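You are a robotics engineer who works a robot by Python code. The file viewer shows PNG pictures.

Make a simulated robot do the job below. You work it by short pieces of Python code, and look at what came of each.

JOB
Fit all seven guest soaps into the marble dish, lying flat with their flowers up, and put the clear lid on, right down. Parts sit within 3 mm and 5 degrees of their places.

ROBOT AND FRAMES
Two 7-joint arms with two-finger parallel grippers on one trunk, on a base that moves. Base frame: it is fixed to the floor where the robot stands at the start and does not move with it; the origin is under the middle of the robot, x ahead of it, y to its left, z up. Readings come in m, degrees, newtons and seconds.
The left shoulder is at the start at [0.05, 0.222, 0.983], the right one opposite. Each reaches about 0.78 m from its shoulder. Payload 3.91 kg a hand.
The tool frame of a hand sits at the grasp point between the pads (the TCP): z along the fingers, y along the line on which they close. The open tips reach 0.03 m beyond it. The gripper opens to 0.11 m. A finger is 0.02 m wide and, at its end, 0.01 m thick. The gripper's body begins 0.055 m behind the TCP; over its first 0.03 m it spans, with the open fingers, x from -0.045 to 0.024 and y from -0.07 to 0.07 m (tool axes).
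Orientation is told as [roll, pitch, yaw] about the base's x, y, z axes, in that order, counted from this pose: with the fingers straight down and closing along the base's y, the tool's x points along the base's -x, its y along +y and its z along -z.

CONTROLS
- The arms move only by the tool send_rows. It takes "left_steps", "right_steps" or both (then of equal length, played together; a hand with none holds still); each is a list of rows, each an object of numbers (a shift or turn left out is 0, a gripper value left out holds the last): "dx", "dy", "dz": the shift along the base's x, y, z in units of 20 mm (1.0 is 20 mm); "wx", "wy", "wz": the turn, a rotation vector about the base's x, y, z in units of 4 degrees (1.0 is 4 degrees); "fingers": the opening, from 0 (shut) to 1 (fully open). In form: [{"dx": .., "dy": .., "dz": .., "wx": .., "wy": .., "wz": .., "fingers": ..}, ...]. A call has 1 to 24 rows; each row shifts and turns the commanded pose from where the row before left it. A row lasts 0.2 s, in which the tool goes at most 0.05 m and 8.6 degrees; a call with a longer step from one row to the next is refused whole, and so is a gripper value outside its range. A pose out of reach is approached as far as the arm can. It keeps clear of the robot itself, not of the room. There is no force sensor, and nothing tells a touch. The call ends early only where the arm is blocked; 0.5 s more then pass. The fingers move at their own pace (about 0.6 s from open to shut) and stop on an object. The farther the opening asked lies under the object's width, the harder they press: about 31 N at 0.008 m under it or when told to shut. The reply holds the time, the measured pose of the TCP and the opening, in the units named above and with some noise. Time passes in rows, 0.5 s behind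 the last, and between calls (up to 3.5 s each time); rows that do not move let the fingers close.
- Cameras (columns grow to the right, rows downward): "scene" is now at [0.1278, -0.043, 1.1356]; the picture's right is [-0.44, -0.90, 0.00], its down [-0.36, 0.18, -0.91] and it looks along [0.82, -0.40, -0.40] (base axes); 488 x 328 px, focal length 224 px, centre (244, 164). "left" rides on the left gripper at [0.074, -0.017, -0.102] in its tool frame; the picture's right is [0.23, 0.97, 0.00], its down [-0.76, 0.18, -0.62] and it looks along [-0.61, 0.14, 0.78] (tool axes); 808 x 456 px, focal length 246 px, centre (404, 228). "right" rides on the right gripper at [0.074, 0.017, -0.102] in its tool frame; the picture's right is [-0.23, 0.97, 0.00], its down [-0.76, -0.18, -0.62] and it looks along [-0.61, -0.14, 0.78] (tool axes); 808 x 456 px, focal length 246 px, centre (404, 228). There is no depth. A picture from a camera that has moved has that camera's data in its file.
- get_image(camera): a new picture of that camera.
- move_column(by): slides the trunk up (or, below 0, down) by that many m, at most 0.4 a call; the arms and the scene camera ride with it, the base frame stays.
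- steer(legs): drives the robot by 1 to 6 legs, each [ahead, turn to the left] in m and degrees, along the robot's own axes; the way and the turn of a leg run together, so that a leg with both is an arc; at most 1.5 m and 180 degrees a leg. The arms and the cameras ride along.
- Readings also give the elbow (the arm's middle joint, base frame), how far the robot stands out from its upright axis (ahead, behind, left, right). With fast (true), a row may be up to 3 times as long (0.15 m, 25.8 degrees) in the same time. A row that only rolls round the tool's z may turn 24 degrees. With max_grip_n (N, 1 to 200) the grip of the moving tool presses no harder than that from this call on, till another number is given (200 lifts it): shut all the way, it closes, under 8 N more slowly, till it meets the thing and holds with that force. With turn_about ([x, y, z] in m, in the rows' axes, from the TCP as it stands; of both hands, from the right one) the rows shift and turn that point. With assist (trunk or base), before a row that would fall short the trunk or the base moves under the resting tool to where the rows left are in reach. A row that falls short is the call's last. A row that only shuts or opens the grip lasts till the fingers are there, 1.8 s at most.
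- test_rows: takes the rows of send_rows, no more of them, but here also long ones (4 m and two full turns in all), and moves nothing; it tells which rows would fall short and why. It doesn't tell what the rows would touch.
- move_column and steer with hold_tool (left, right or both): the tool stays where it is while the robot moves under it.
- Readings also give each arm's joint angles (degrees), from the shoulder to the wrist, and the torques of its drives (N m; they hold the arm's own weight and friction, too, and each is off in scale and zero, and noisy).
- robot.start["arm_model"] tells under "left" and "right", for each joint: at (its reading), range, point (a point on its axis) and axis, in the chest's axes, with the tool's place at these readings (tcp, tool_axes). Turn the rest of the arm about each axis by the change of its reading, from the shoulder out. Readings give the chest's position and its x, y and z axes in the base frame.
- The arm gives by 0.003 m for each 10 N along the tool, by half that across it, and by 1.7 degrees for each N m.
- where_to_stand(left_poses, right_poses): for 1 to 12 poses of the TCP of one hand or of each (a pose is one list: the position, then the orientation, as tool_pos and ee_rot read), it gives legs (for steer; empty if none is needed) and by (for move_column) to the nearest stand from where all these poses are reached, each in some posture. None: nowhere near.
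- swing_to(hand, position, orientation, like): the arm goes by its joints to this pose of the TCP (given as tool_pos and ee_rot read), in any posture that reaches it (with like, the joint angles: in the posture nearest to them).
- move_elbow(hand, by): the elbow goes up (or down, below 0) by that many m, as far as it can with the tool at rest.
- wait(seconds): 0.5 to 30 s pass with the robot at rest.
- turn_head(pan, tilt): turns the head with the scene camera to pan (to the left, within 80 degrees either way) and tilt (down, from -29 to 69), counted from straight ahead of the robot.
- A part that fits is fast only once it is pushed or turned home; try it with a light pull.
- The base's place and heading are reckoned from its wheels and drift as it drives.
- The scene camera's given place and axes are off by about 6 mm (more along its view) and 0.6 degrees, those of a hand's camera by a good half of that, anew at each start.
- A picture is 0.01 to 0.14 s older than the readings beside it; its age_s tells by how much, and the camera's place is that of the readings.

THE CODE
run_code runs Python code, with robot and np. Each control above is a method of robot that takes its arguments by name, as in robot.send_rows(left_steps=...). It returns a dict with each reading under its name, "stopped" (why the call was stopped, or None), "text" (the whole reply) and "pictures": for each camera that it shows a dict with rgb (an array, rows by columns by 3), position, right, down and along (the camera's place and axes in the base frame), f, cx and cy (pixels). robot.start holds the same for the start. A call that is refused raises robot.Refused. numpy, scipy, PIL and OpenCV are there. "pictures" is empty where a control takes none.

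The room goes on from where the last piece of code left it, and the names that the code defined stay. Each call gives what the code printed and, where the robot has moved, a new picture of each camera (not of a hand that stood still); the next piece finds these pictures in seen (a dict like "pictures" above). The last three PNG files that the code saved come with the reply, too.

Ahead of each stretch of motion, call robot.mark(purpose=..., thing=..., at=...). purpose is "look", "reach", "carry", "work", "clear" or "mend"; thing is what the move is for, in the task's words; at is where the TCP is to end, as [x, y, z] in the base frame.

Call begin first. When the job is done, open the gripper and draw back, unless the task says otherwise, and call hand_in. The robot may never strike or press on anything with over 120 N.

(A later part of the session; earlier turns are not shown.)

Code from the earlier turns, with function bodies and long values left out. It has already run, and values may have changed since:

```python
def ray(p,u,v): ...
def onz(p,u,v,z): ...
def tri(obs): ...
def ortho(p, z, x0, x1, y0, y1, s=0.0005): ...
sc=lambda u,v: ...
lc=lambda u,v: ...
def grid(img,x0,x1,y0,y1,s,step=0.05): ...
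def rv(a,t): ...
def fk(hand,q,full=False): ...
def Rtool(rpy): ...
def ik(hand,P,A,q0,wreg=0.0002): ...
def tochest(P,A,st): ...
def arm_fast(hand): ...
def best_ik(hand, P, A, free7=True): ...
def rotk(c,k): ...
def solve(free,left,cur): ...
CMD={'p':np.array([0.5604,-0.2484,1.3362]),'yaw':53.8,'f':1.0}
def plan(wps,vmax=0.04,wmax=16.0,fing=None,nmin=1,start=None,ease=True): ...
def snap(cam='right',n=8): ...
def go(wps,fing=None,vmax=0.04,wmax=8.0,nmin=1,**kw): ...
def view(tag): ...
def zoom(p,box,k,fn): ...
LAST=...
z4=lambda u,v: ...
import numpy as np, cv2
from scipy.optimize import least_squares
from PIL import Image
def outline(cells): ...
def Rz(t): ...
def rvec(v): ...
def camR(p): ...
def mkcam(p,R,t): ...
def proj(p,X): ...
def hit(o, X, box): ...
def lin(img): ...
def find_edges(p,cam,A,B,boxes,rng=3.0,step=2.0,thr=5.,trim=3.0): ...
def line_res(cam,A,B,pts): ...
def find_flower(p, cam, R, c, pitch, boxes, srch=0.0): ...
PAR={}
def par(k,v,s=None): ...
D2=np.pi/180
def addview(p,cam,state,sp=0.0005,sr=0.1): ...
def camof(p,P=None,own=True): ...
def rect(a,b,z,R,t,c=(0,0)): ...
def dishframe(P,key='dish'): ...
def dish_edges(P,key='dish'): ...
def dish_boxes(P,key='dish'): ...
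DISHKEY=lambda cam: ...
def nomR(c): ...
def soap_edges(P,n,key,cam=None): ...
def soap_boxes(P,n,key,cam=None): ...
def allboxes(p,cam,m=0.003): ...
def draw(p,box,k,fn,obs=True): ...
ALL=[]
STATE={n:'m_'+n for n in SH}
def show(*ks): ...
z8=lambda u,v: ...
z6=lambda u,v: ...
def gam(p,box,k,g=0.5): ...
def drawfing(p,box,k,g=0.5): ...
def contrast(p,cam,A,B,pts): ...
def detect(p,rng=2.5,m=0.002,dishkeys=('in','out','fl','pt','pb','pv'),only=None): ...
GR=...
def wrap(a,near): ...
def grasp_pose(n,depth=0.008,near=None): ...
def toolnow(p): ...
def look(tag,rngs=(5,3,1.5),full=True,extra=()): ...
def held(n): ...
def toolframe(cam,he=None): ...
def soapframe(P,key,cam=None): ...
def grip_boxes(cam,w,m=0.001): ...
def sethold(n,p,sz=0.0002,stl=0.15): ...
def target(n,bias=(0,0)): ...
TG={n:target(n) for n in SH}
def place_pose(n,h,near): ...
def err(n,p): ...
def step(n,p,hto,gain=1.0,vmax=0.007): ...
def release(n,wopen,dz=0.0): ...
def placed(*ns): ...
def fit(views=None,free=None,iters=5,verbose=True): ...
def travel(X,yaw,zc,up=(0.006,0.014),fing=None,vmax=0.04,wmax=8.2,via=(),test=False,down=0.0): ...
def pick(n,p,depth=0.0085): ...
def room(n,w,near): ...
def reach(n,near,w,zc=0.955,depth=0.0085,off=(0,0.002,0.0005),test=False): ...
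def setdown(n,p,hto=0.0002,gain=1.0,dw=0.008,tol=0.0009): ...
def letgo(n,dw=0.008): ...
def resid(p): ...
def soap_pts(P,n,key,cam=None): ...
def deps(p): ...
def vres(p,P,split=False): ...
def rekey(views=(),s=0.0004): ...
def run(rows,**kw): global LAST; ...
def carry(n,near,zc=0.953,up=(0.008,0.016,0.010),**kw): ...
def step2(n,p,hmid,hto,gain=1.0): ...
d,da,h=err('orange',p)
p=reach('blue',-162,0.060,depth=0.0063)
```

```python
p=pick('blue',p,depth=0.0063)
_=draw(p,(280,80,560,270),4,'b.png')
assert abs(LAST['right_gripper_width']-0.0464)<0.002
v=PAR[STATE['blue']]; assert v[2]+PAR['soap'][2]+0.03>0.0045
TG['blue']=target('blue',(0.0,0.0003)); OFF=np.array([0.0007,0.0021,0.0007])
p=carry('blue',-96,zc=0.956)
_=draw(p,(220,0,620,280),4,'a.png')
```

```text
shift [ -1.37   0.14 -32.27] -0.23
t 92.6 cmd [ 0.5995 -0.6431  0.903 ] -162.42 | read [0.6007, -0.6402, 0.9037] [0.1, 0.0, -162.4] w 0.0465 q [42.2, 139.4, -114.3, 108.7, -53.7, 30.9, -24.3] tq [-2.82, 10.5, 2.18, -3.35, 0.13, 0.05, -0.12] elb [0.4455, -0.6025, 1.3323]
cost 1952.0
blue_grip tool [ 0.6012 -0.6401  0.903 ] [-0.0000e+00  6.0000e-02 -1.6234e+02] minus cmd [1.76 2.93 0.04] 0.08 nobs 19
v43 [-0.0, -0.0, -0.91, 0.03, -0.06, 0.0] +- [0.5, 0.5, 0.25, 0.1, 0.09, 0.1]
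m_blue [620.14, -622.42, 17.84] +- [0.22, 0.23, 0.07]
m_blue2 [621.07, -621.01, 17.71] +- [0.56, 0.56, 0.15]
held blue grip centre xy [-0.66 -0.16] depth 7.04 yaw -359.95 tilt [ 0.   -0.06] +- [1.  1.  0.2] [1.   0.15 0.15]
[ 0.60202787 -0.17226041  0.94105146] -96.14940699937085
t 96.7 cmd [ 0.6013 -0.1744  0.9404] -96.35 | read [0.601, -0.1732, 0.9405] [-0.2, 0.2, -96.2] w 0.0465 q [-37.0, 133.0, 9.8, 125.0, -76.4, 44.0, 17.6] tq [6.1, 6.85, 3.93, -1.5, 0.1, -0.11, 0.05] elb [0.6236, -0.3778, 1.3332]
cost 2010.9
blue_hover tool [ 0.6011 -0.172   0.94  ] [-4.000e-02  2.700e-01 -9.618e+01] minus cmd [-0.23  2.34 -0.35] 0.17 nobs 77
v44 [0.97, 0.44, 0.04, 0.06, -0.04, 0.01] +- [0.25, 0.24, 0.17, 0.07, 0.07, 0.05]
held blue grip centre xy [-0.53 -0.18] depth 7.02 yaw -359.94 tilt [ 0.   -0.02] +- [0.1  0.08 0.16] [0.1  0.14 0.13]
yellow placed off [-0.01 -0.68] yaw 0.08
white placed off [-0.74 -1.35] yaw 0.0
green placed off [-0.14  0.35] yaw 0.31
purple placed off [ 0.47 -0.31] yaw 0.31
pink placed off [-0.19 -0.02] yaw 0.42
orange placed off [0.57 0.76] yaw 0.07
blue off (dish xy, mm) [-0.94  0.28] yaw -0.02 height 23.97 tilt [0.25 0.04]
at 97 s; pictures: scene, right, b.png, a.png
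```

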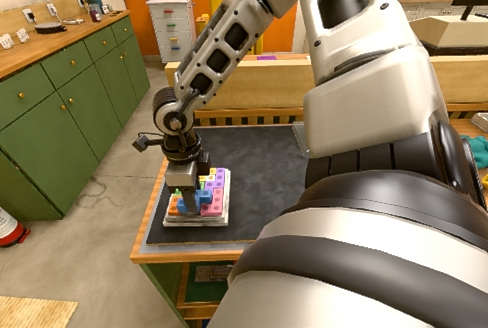

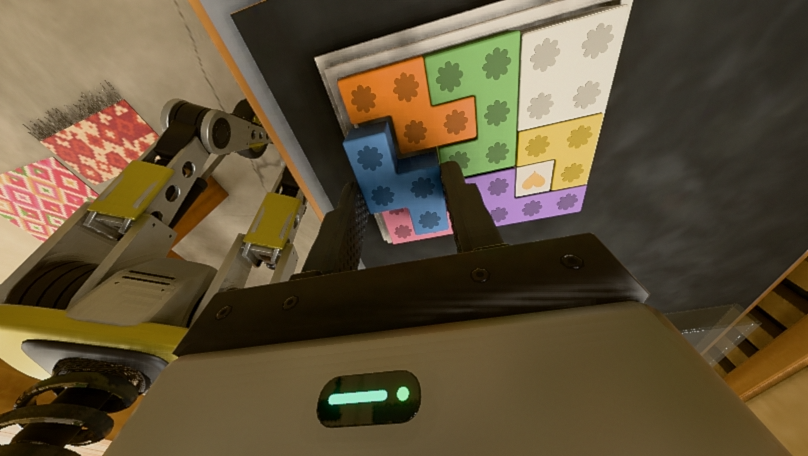

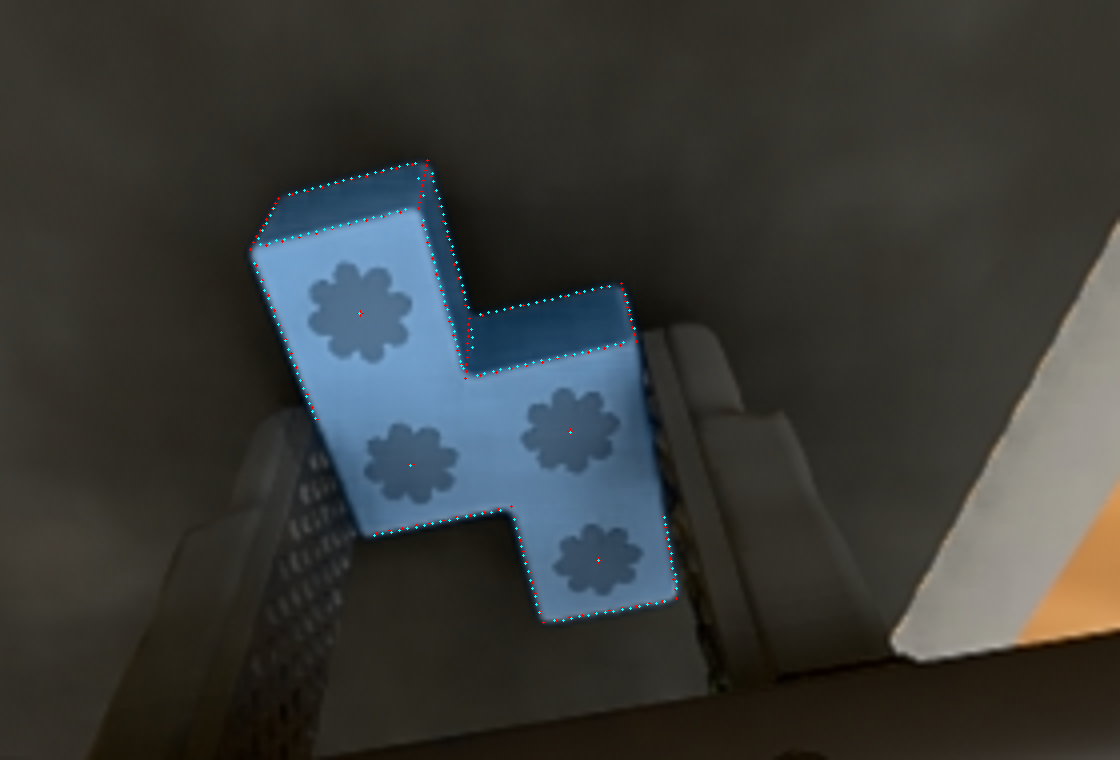

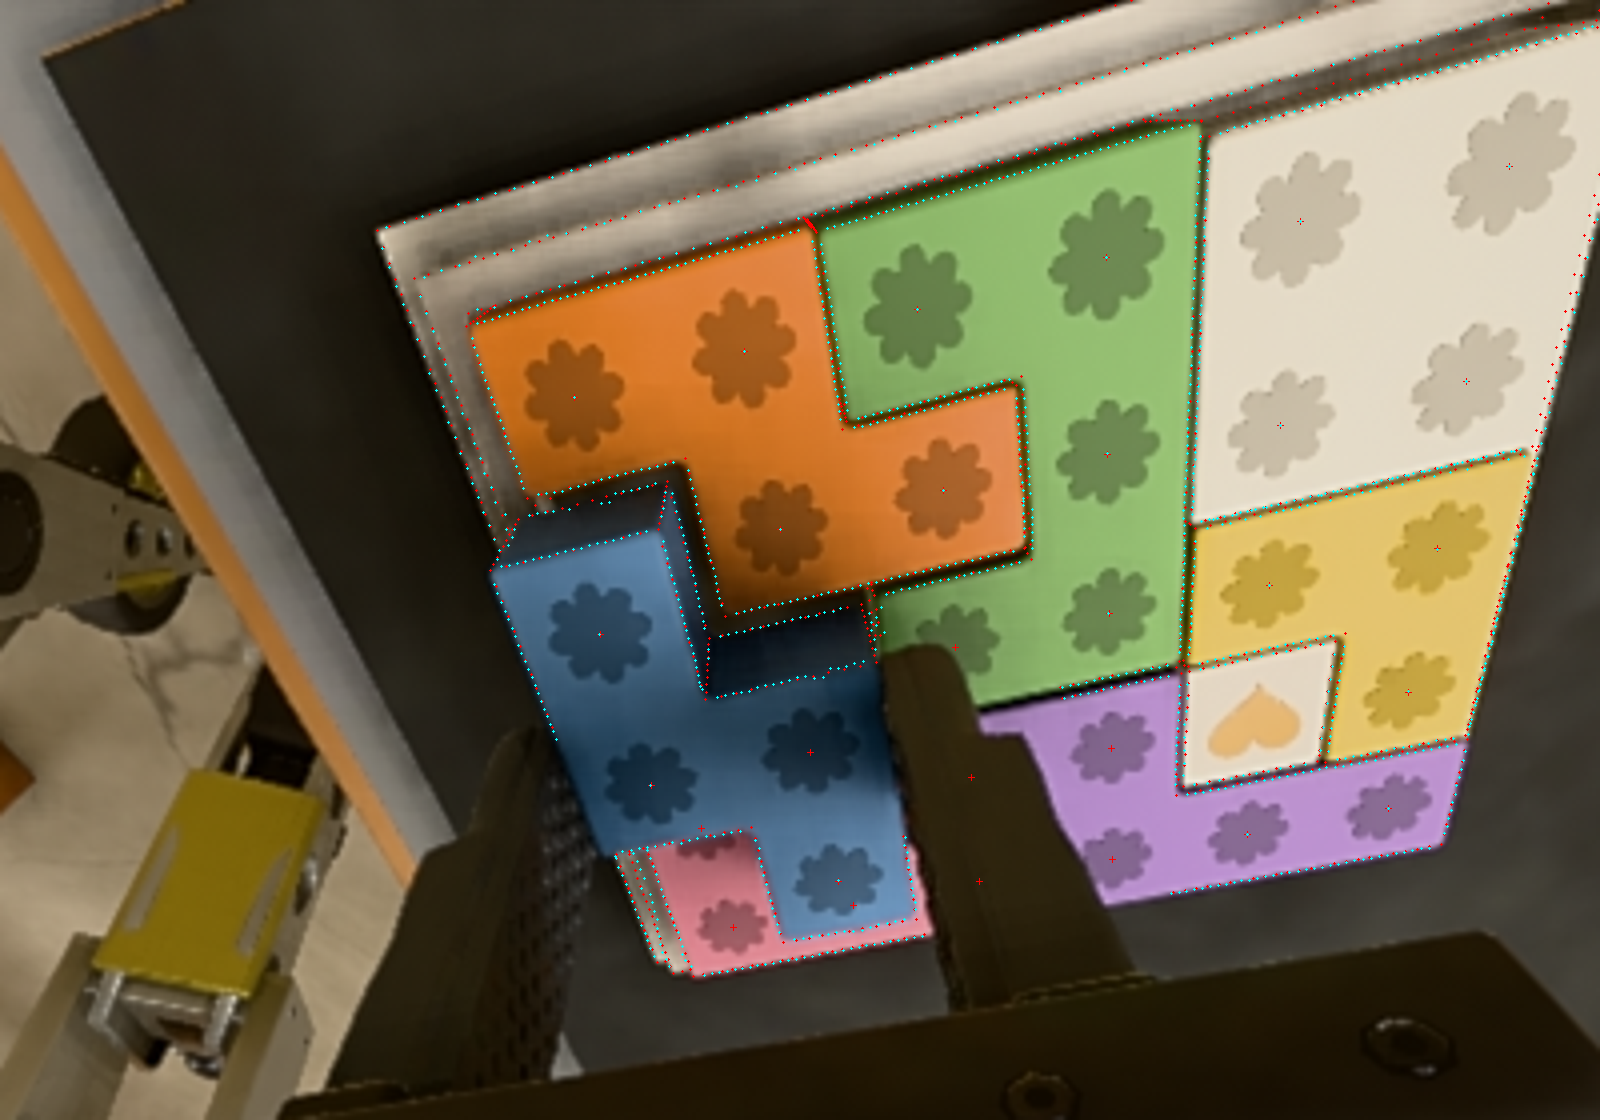

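```python
TG['blue']=target('blue',(-0.0001,0.0004))
step2('blue',p,0.0232,0.0135,gain=0.9)
p=look('blue_mid',extra=[],full=False); d,da,h=err('blue',p)
_=draw(p,(290,30,590,260),4,'a.png')
```

```text
blue off (dish xy, mm) [-0.84  0.18] yaw -0.02 height 23.97 tilt [0.25 0.04]
t 97.9 cmd [ 0.6021 -0.1746  0.9299] -96.33 | read [0.601, -0.1734, 0.9296] [-0.2, 0.2, -96.2] w 0.0465 q [-38.9, 133.3, 9.5, 124.6, -78.0, 42.4, 18.6] tq [5.87, 6.52, 4.2, -1.84, 0.14, -0.01, -0.04] elb [0.6263, -0.373, 1.3298]
blue_mid tool [ 0.602  -0.1727  0.9303] [-4.000e-02  2.700e-01 -9.619e+01] minus cmd [-0.08  1.89  0.43] 0.14 nobs 78
v45 [0.19, -0.36, 0.14, -0.0, 0.04, 0.01] +- [0.15, 0.14, 0.1, 0.05, 0.05, 0.02]
blue off (dish xy, mm) [ 0.11 -0.41] yaw -0.03 height 14.27 tilt [0.25 0.04]
at 98 s; pictures: scene, right, a.png
```

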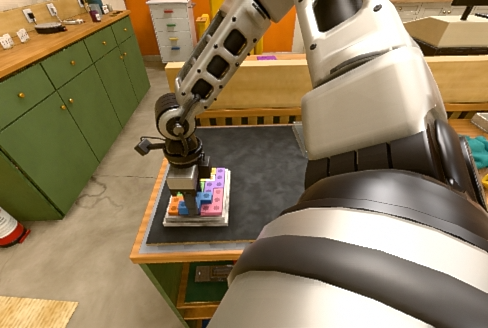

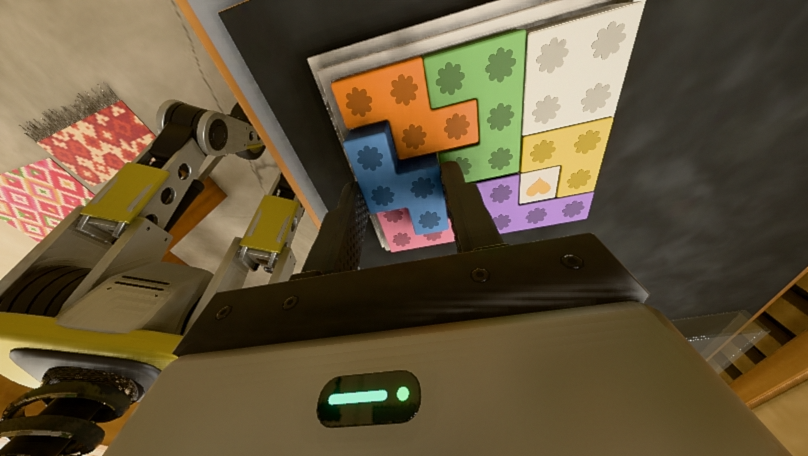

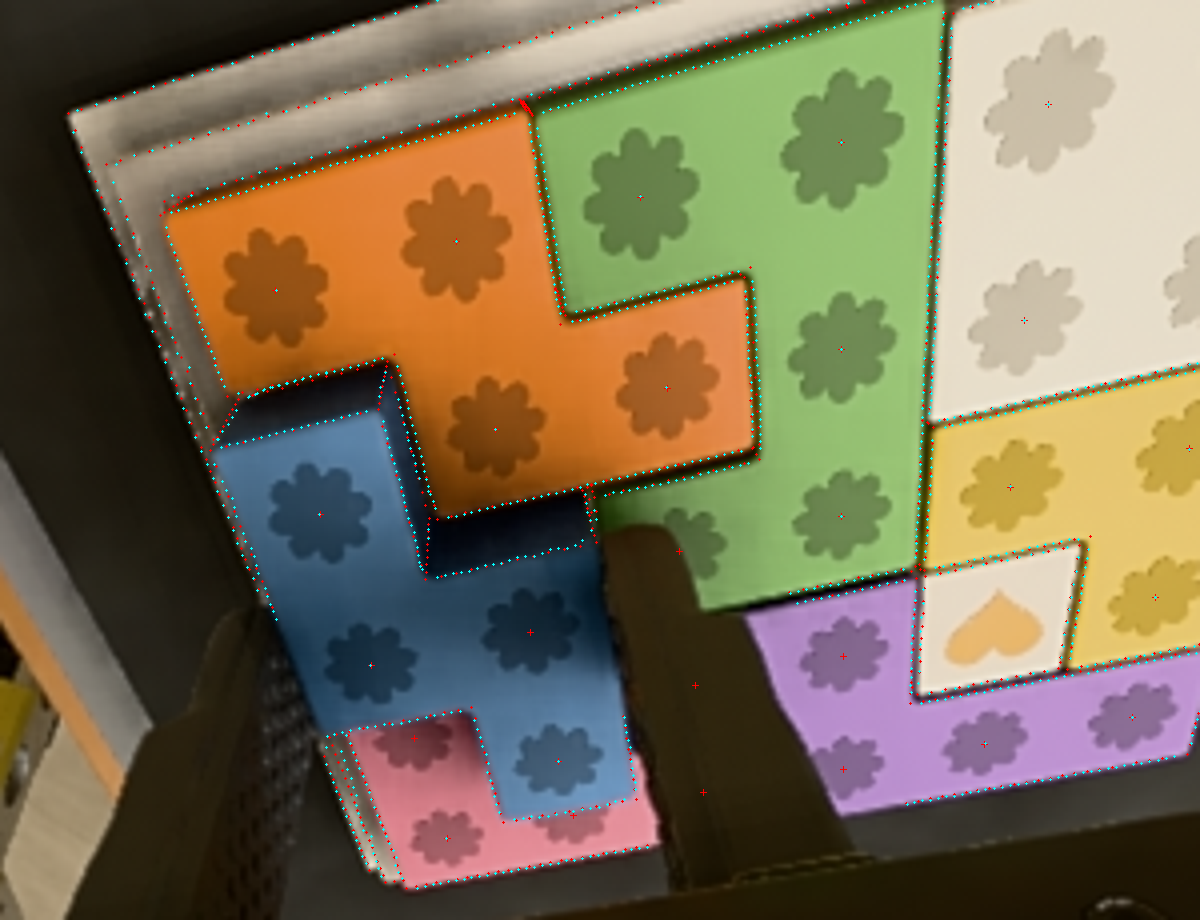

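```python
TG['blue']=target('blue',(0.0003,0.0003))
step('blue',p,0.0079,gain=0.9,vmax=0.004)
p=look('blue_down',extra=[],full=False); d,da,h=err('blue',p)
if h<0.0095 and np.linalg.norm(d)<0.0014:
    robot.mark(purpose="clear",thing="blue guest soap",at=(CMD['p']+[0,0,0.04]).round(4).tolist())
    release('blue',0.0525); rekey()
    p=look('blue_rel',rngs=(4,2,1.5),extra=[STATE['blue']]); placed(); resid(p)
_=draw(p,(290,10,660,270),4,'a.png')
```

```text
blue off (dish xy, mm) [-0.29 -0.31] yaw -0.03 height 14.27 tilt [0.25 0.04]
t 98.6 cmd [ 0.6024 -0.1743  0.9235] -96.3 | read [0.6019, -0.1711, 0.9235] [-0.2, 0.2, -96.2] w 0.0465 q [-40.5, 133.7, 9.8, 124.1, -78.9, 41.4, 19.4] tq [6.41, 5.77, 3.56, -1.38, 0.04, -0.16, -0.01] elb [0.6271, -0.3696, 1.3271]
blue_down tool [ 0.6021 -0.1716  0.9239] [ -0.11   0.27 -96.17] minus cmd [-0.29  2.79  0.44] 0.13 nobs 76
v46 [-0.84, 0.08, -0.33, -0.01, 0.01, -0.05] +- [0.14, 0.13, 0.09, 0.05, 0.05, 0.02]
blue off (dish xy, mm) [-0.38  0.84] yaw -0.01 height 7.92 tilt [0.26 0.11]
t 99.2 cmd [ 0.6024 -0.1743  0.9235] -96.3 | read [0.602, -0.1711, 0.9235] [-0.1, 0.2, -96.2] w 0.0524 q [-40.5, 133.7, 9.8, 124.1, -78.9, 41.4, 19.4] tq [6.04, 5.61, 3.83, -1.7, 0.14, 0.06, -0.09] elb [0.6271, -0.3696, 1.3271]
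cost 2167.2
blue_rel tool [ 0.6023 -0.1715  0.924 ] [ -0.12   0.33 -96.16] minus cmd [-0.02  2.82  0.51] 0.14 nobs 76
v47 [-0.67, 0.11, -0.2, 0.01, 0.05, -0.05] +- [0.22, 0.21, 0.15, 0.07, 0.07, 0.05]
yellow placed off [ 0.   -0.69] yaw 0.02
white placed off [-0.63 -1.38] yaw 0.09
green placed off [0.27 0.36] yaw 0.41
purple placed off [ 0.5  -0.27] yaw 0.35
pink placed off [-0.39 -0.15] yaw 0.36
orange placed off [0.65 0.7 ] yaw 0.16
blue placed off [-0.19  0.95] yaw -0.17
blue_rel  in0:0.34(0.30,55) out0:-0.53(0.49,44) out1:0.17(0.58,45) out3:0.23(0.07,23) fl0:-0.31(0.13,35) fl1:0.10(0.08,46) pt0:-0.09(0.10,12) pt1:0.04(0.16,8) pt2:-0.03(0.09,11) pt3:0.07(0.09,9)
     y[-0.05 -0.07] y[-0.09  0.  ] y[0.08 0.02] g[-0.02 -0.01] g[-0.05 -0.05] g[0.07 0.04] p[0.01 0.05] p[-0.09 -0.03] p[ 0.03 -0.06] o[-0.03 -0.01] o[ 0.06 -0.01] o[ 0.01 -0.  ] o[-0.06  0.02] p[ 0.05 -0.06] p[-0.05 -0.03] b[-0.04 -0.01] b[-0.12 -0.09] b[ 0.2  -0.13] b[-0.06  0.03] w[-0.09  0.07] w[-0.   -0.05] w[ 0.02 -0.04] w[0.02 0.03]
at 99 s; pictures: scene, right, a.png
```

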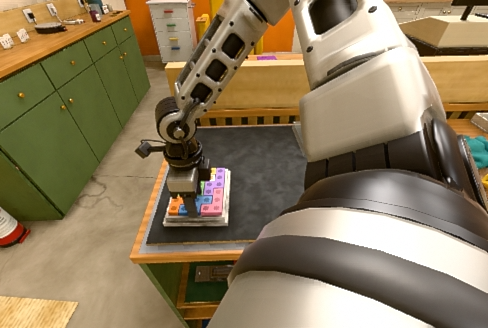

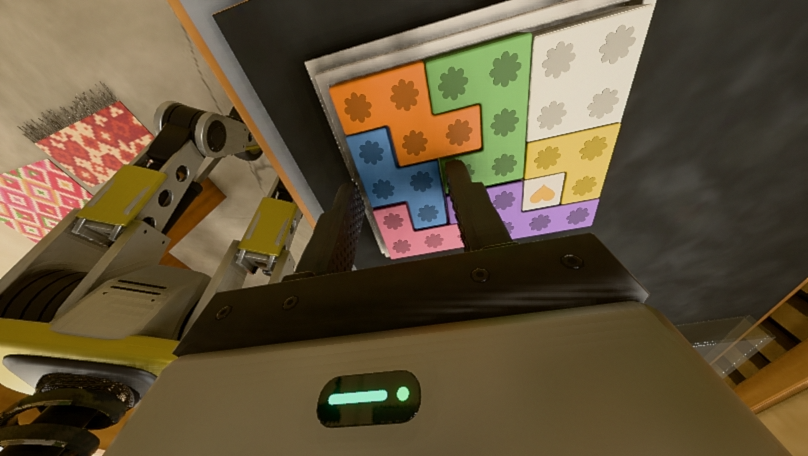

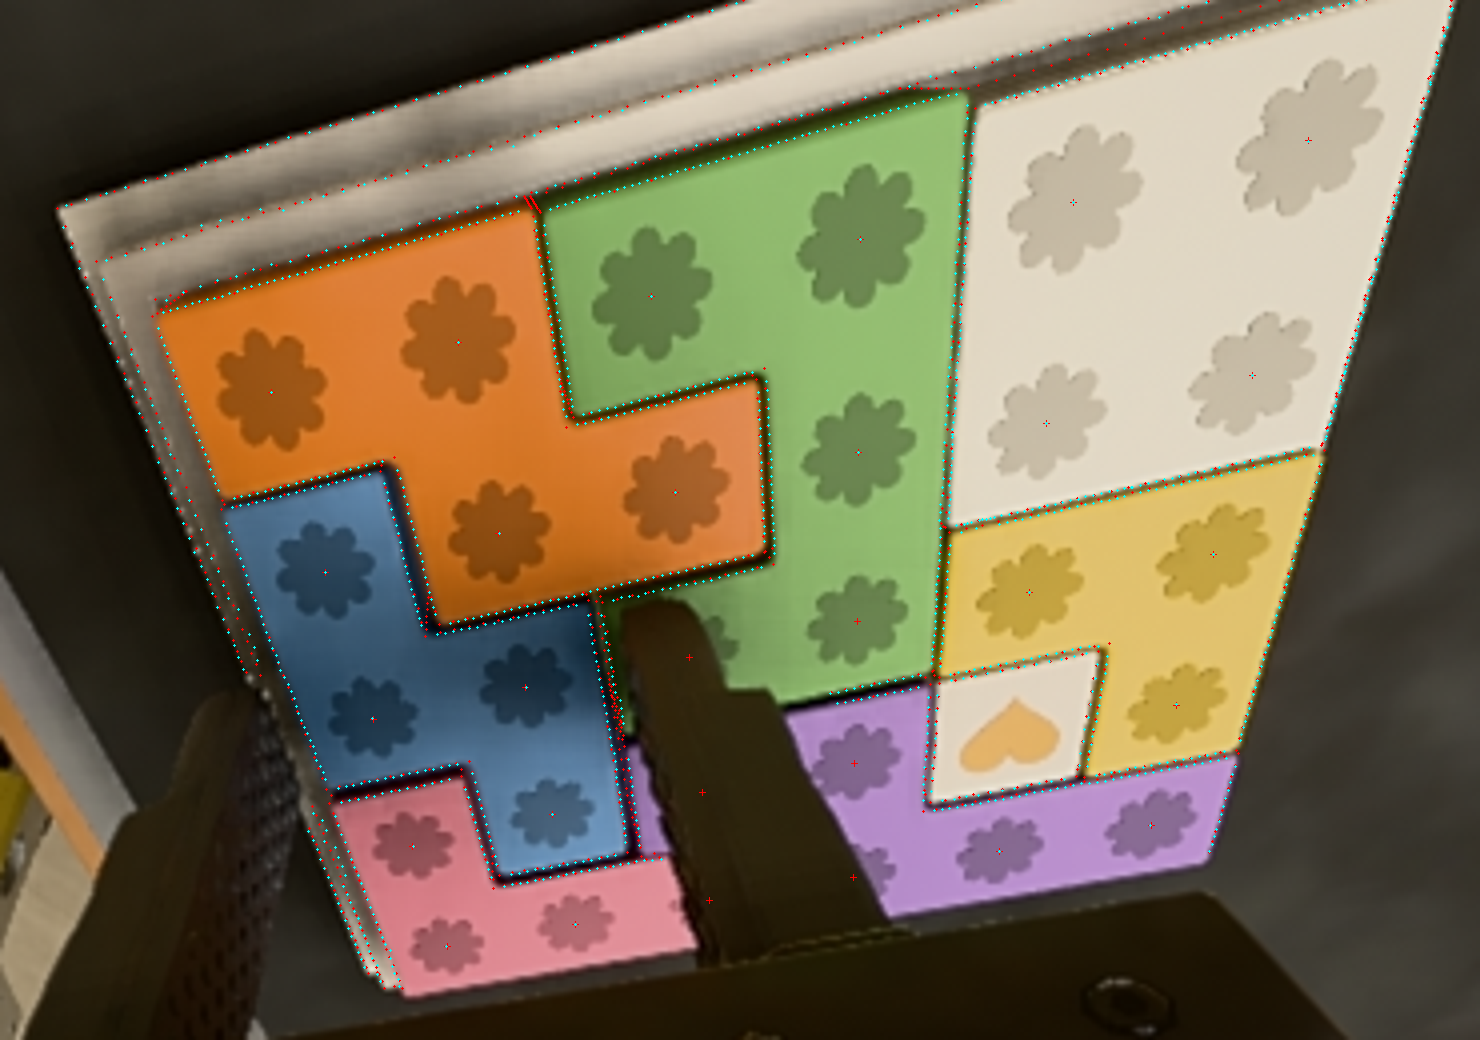

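```python
import pickle
print([(i,q.get('tag')) for i,q in enumerate(ALL)])
Image.fromarray(gam(ALL[0],(130,5,260,150),10,0.7)).save('a.png')
Image.fromarray(gam(ALL[23],(0,170,260,380),6,0.6)).save('b.png')
Image.fromarray(gam(ALL[3],(0,235,210,400),7,0.6)).save('c.png')
```

```text
[(0, 'high'), (1, 'dish0'), (2, None), (3, 'y_pre'), (4, 'y_at'), (5, 'y_grip'), (6, 'y_hover'), (7, 'y_mid'), (8, 'y_down'), (9, 'y_rel'), (10, 'w_pre'), (11, 'white_grip'), (12, 'white_hover'), (13, 'white_mid'), (14, 'white_down'), (15, 'white_rel'), (16, 'green_pre'), (17, 'green_grip'), (18, 'green_hover'), (19, 'green_mid'), (20, 'green_down'), (21, 'green_rel'), (22, 'purple_pre'), (23, 'purple_grip'), (24, 'purple_hover'), (25, 'purple_mid'), (26, 'purple_down'), (27, 'purple_rel'), (28, 'pink_pre'), (29, 'pink_grip'), (30, 'pink_hover'), (31, 'pink_mid'), (32, 'pink_mid2'), (33, 'pink_down'), (34, 'pink_rel'), (35, 'orange_pre'), (36, 'orange_grip'), (37, 'orange_hover'), (38, 'orange_mid'), (39, 'orange_down'), (40, 'orange_down2'), (41, 'orange_rel'), (42, 'blue_pre'), (43, 'blue_grip'), (44, 'blue_hover'), (45, 'blue_mid'), (46, 'blue_down'), (47, 'blue_rel')]
at 99 s; pictures: a.png, b.png, c.png
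```

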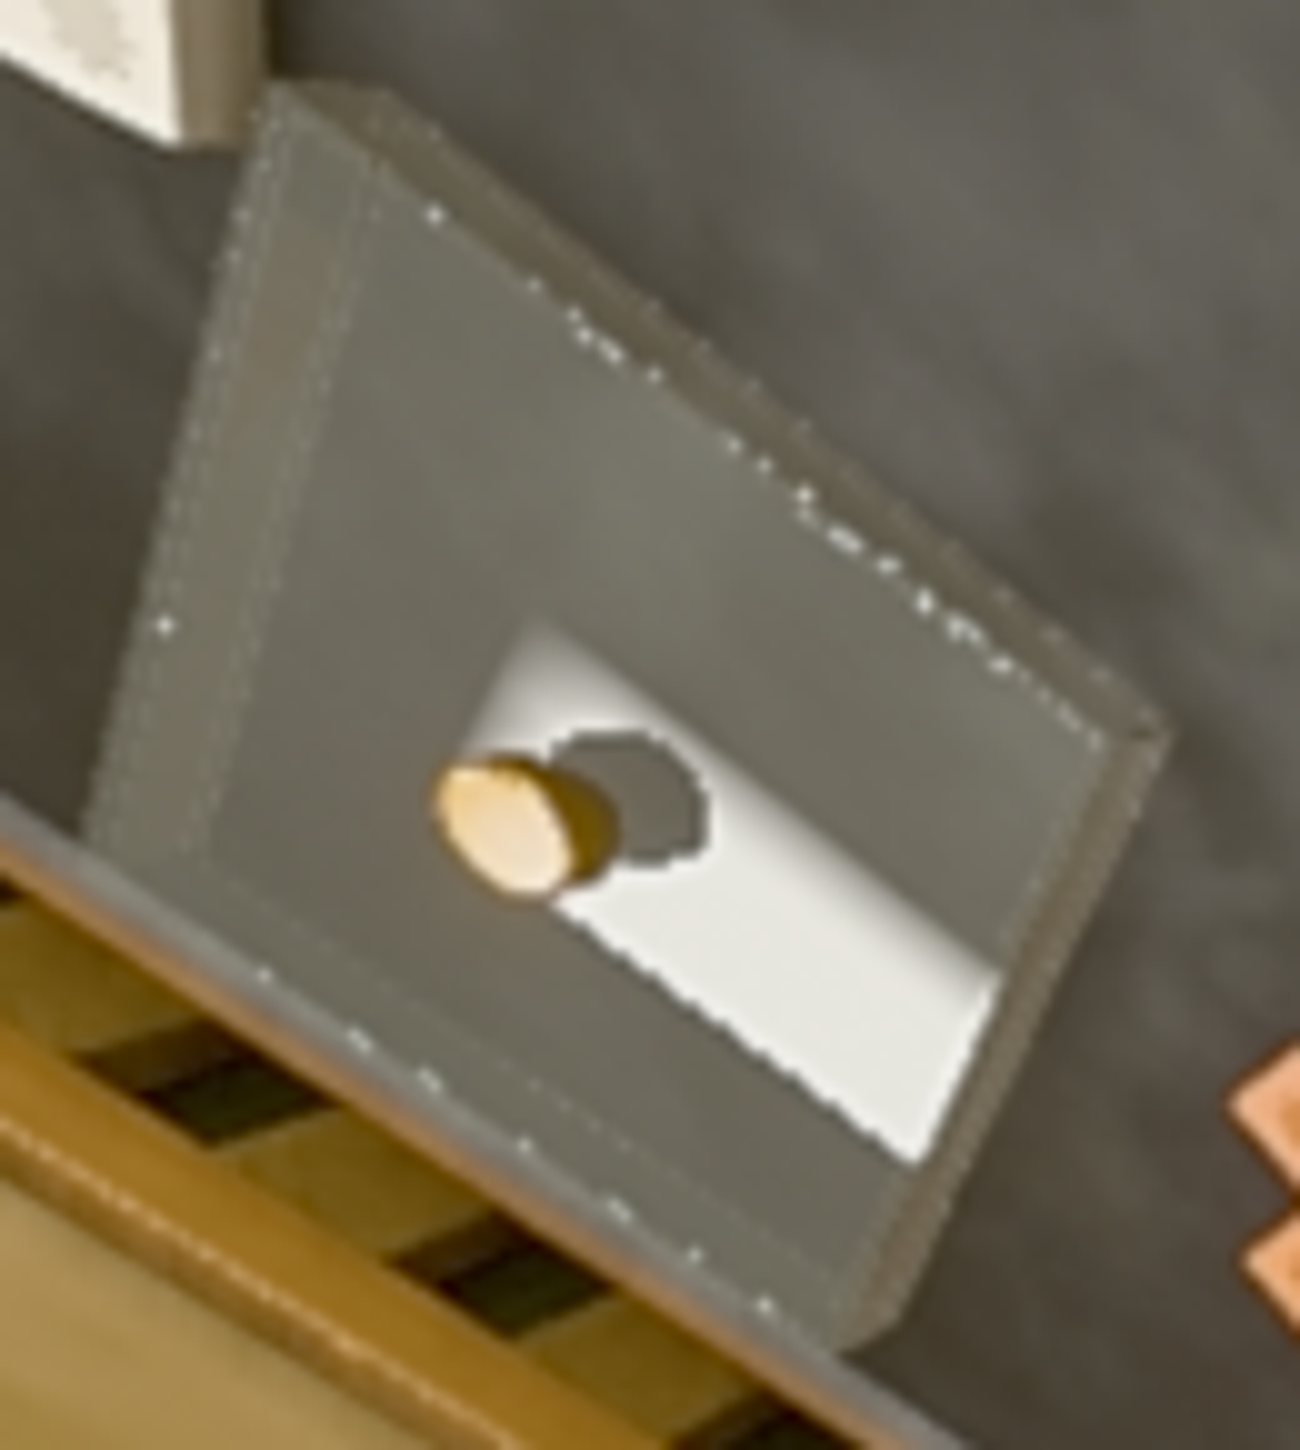

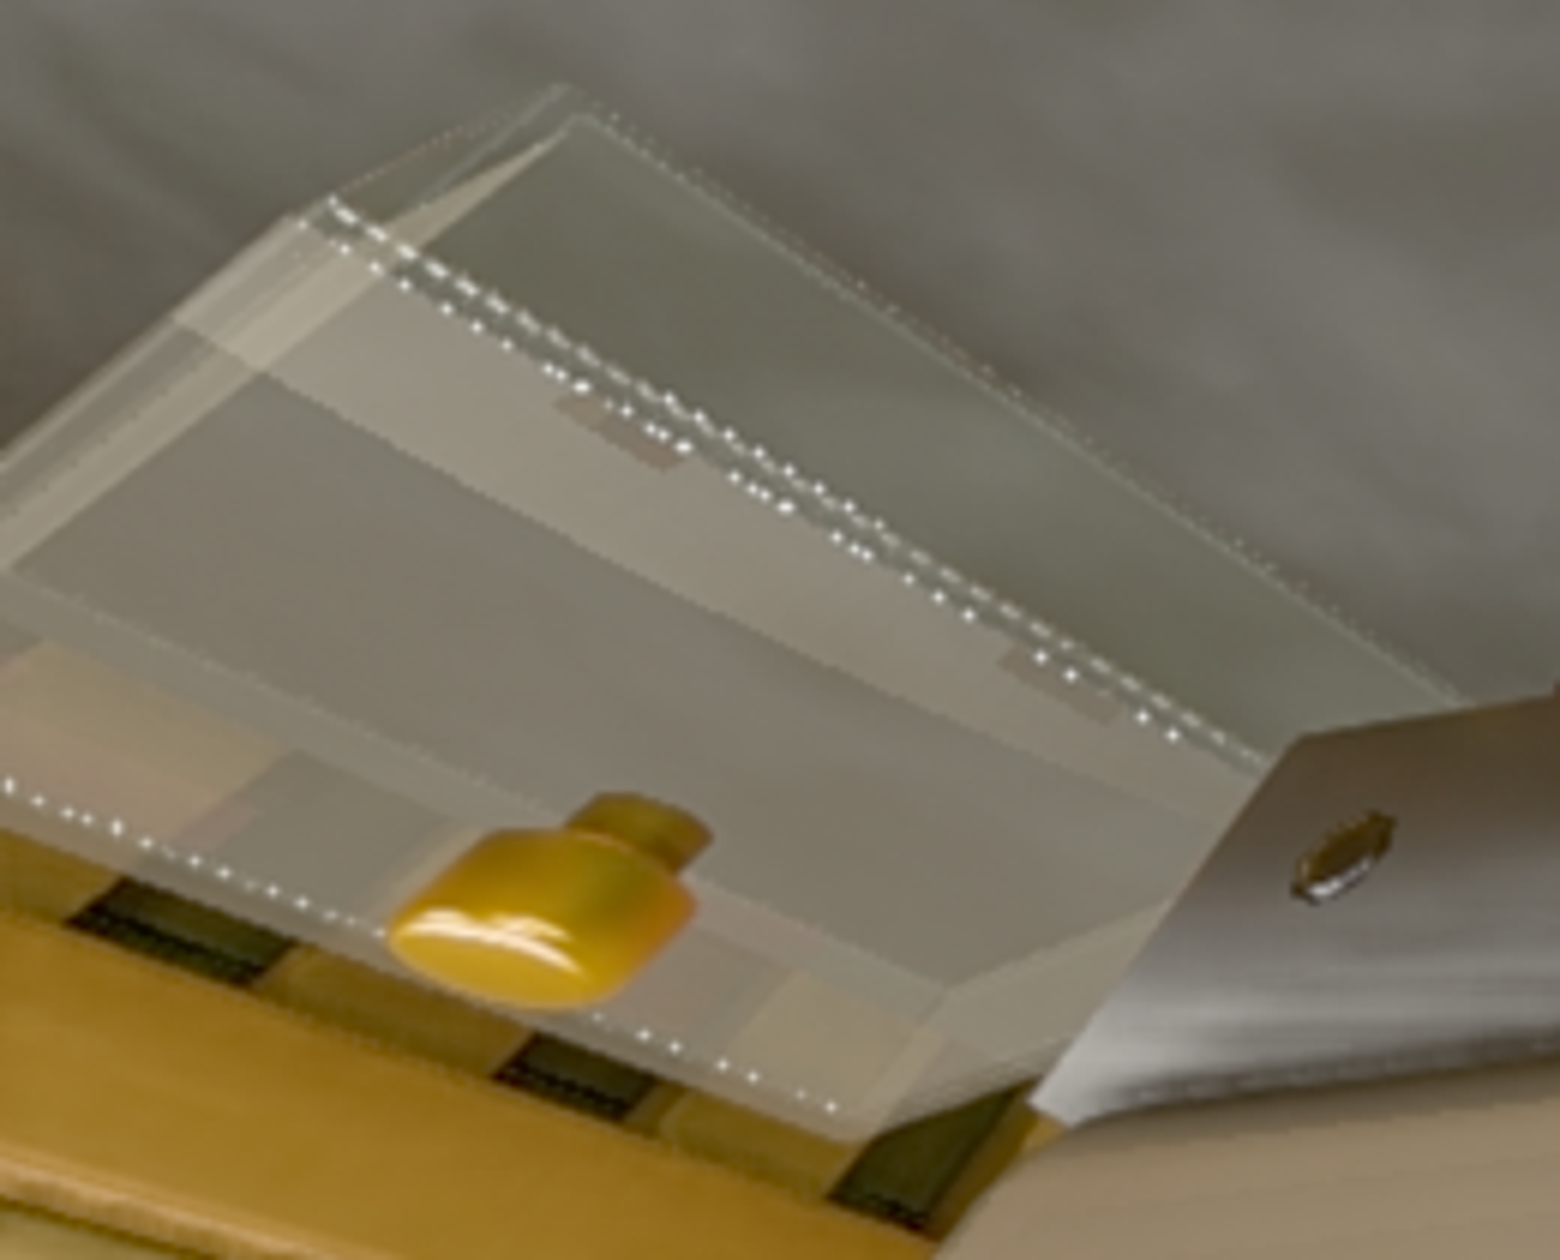

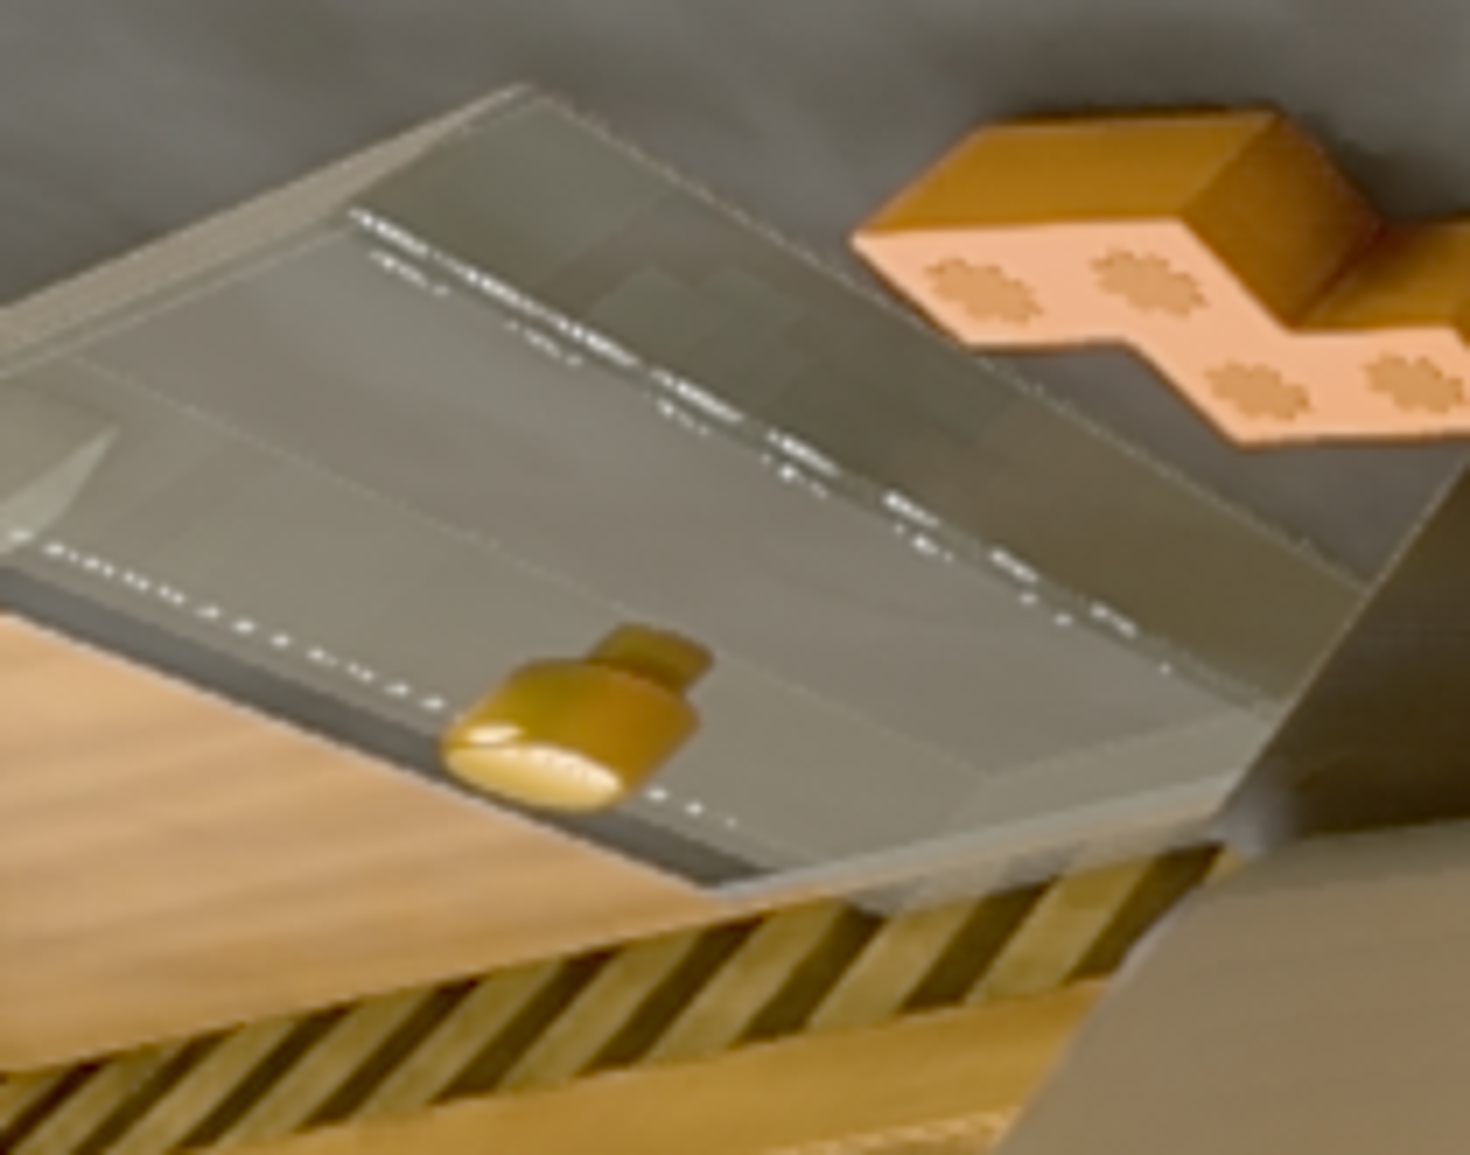

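```python
zz=lambda box,k,u,v:np.array([box[0]+u/k,box[1]+v/k])
LO=[(0,'b',2,zz((130,5),10,385,88)),(0,'t',2,zz((130,5),10,270,82)),(0,'b',1,zz((130,5),10,1172,730)),(0,'t',1,zz((130,5),10,1110,745)),(0,'b',0,zz((130,5),10,897,1310)),(0,'k',0,zz((130,5),10,503,830)),
(23,'b',2,zz((0,170),6,565,85)),(23,'t',2,zz((0,170),6,300,212)),(23,'t',0,zz((0,170),6,850,1140)),(23,'k',0,zz((0,170),6,492,965)),
(3,'b',1,zz((0,235),7,528,88)),(3,'t',1,zz((0,235),7,345,215)),(3,'k',0,zz((0,235),7,532,778)),
(10,'t',2,zz((200,0),4,755,447)),(35,'b',0,zz((200,0),4,1461,687)),(35,'t',0,zz((200,0),4,1537,755)),(35,'b',1,zz((200,0),4,749,1001))]
def lidpts(x):
    R=Rz(x[2]); t=np.array([x[0],x[1],0]); zm=PAR['zmat'][0]
    return {'b':rect(x[3],x[4],zm,R,t),'t':rect(x[3],x[4],zm+x[5],R,t),'k':np.array([[x[0],x[1],zm+x[6]]])}
f=lambda x:np.concatenate([proj(camof(ALL[i]),lidpts(x)[k][j])[0]-uv for i,k,j,uv in LO])
s=least_squares(f,[0.845,-0.56,-0.05,0.084,0.072,0.028,0.055],loss='soft_l1',x_scale=0.01); LID=s.x
print((LID*[1000,1000,1/D2,1000,1000,1000,1000]).round(2)); print(f(LID).reshape(-1,2).round(1).tolist())
show('dsize','dz','dish','zmat')
def circ(c,r,R=np.eye(3),n=40): 
    a=np.linspace(0,2*np.pi,n,endpoint=False); return c+np.c_[r*np.cos(a),r*np.sin(a),0*a]@R.T
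def overlay(p,box,k,segs,pts=(),g=0.6,cam=None):
    im=gam(p,box,k,g); cam=cam or camof(p)
    for A,B,col in segs:
        X=A+np.linspace(0,1,max(3,int(np.linalg.norm(B-A)/0.003)))[:,None]*(B-A); X=X[(X-cam['position'])@cam['along']>0.02]
        for u in ((proj(cam,X)-box[:2])*k-0.5 if len(X) else []):
            if np.abs(u).max()<1e4: cv2.circle(im,tuple(int(round(a)) for a in u),1,col,-1)
    for X in pts:
        for u in (proj(cam,X)-box[:2])*k-0.5: cv2.circle(im,tuple(int(round(a)) for a in u),1,(0,0,255),-1)
    return im
def lidsegs(x,w=0.004):
    L=lidpts(x); R=Rz(x[2]); t=np.array([x[0],x[1],0]); I=rect(x[3]-w,x[4]-w,PAR['zmat'][0],R,t)
    return [(L[k][i],L[k][(i+1)%4],(255,0,0)) for k in 'bt' for i in range(4)]+[(I[i],I[(i+1)%4],(0,255,255)) for i in range(4)]
K=lidpts(LID)['k'][0]; kp=[circ(K-[0,0,0.001],0.011),circ(K-[0,0,0.014],0.011),circ(np.r_[K[:2],PAR['zmat'][0]+LID[5]],0.007)]
Image.fromarray(overlay(ALL[23],(0,170,260,380),6,lidsegs(LID),kp)).save('a.png')
Image.fromarray(overlay(ALL[10],(370,0,770,140),4,lidsegs(LID),kp)).save('b.png')
Image.fromarray(overlay(ALL[3],(0,235,210,400),7,lidsegs(LID),kp)).save('c.png')
```

```text
[ 847.08 -561.07   -2.97   82.8    71.01   25.86   48.54]
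[[-0.4, 0.1], [-0.2, -0.1], [0.5, -0.2], [0.1, 0.3], [-0.6, 1.4], [0.0, 0.3], [-0.3, -0.4], [0.5, -0.2], [0.1, -0.9], [0.7, 0.3], [0.9, -0.6], [-2.6, 0.7], [-0.4, 0.0], [0.6, -0.0], [0.2, 0.4], [0.1, 0.1], [0.2, -0.3]]
dsize [72.55, 60.65, 5.58, 6.25] +- [0.05, 0.04, 0.02, 0.02]
dz [883.05, 872.25, 871.22, 893.21] +- [0.34, 0.34, 0.34, 0.34]
dish [649.63, -176.98, -6.09] +- [0.1, 0.1, 0.03]
zmat [859.27] +- [0.34]
at 99 s; pictures: a.png, b.png, c.png
```

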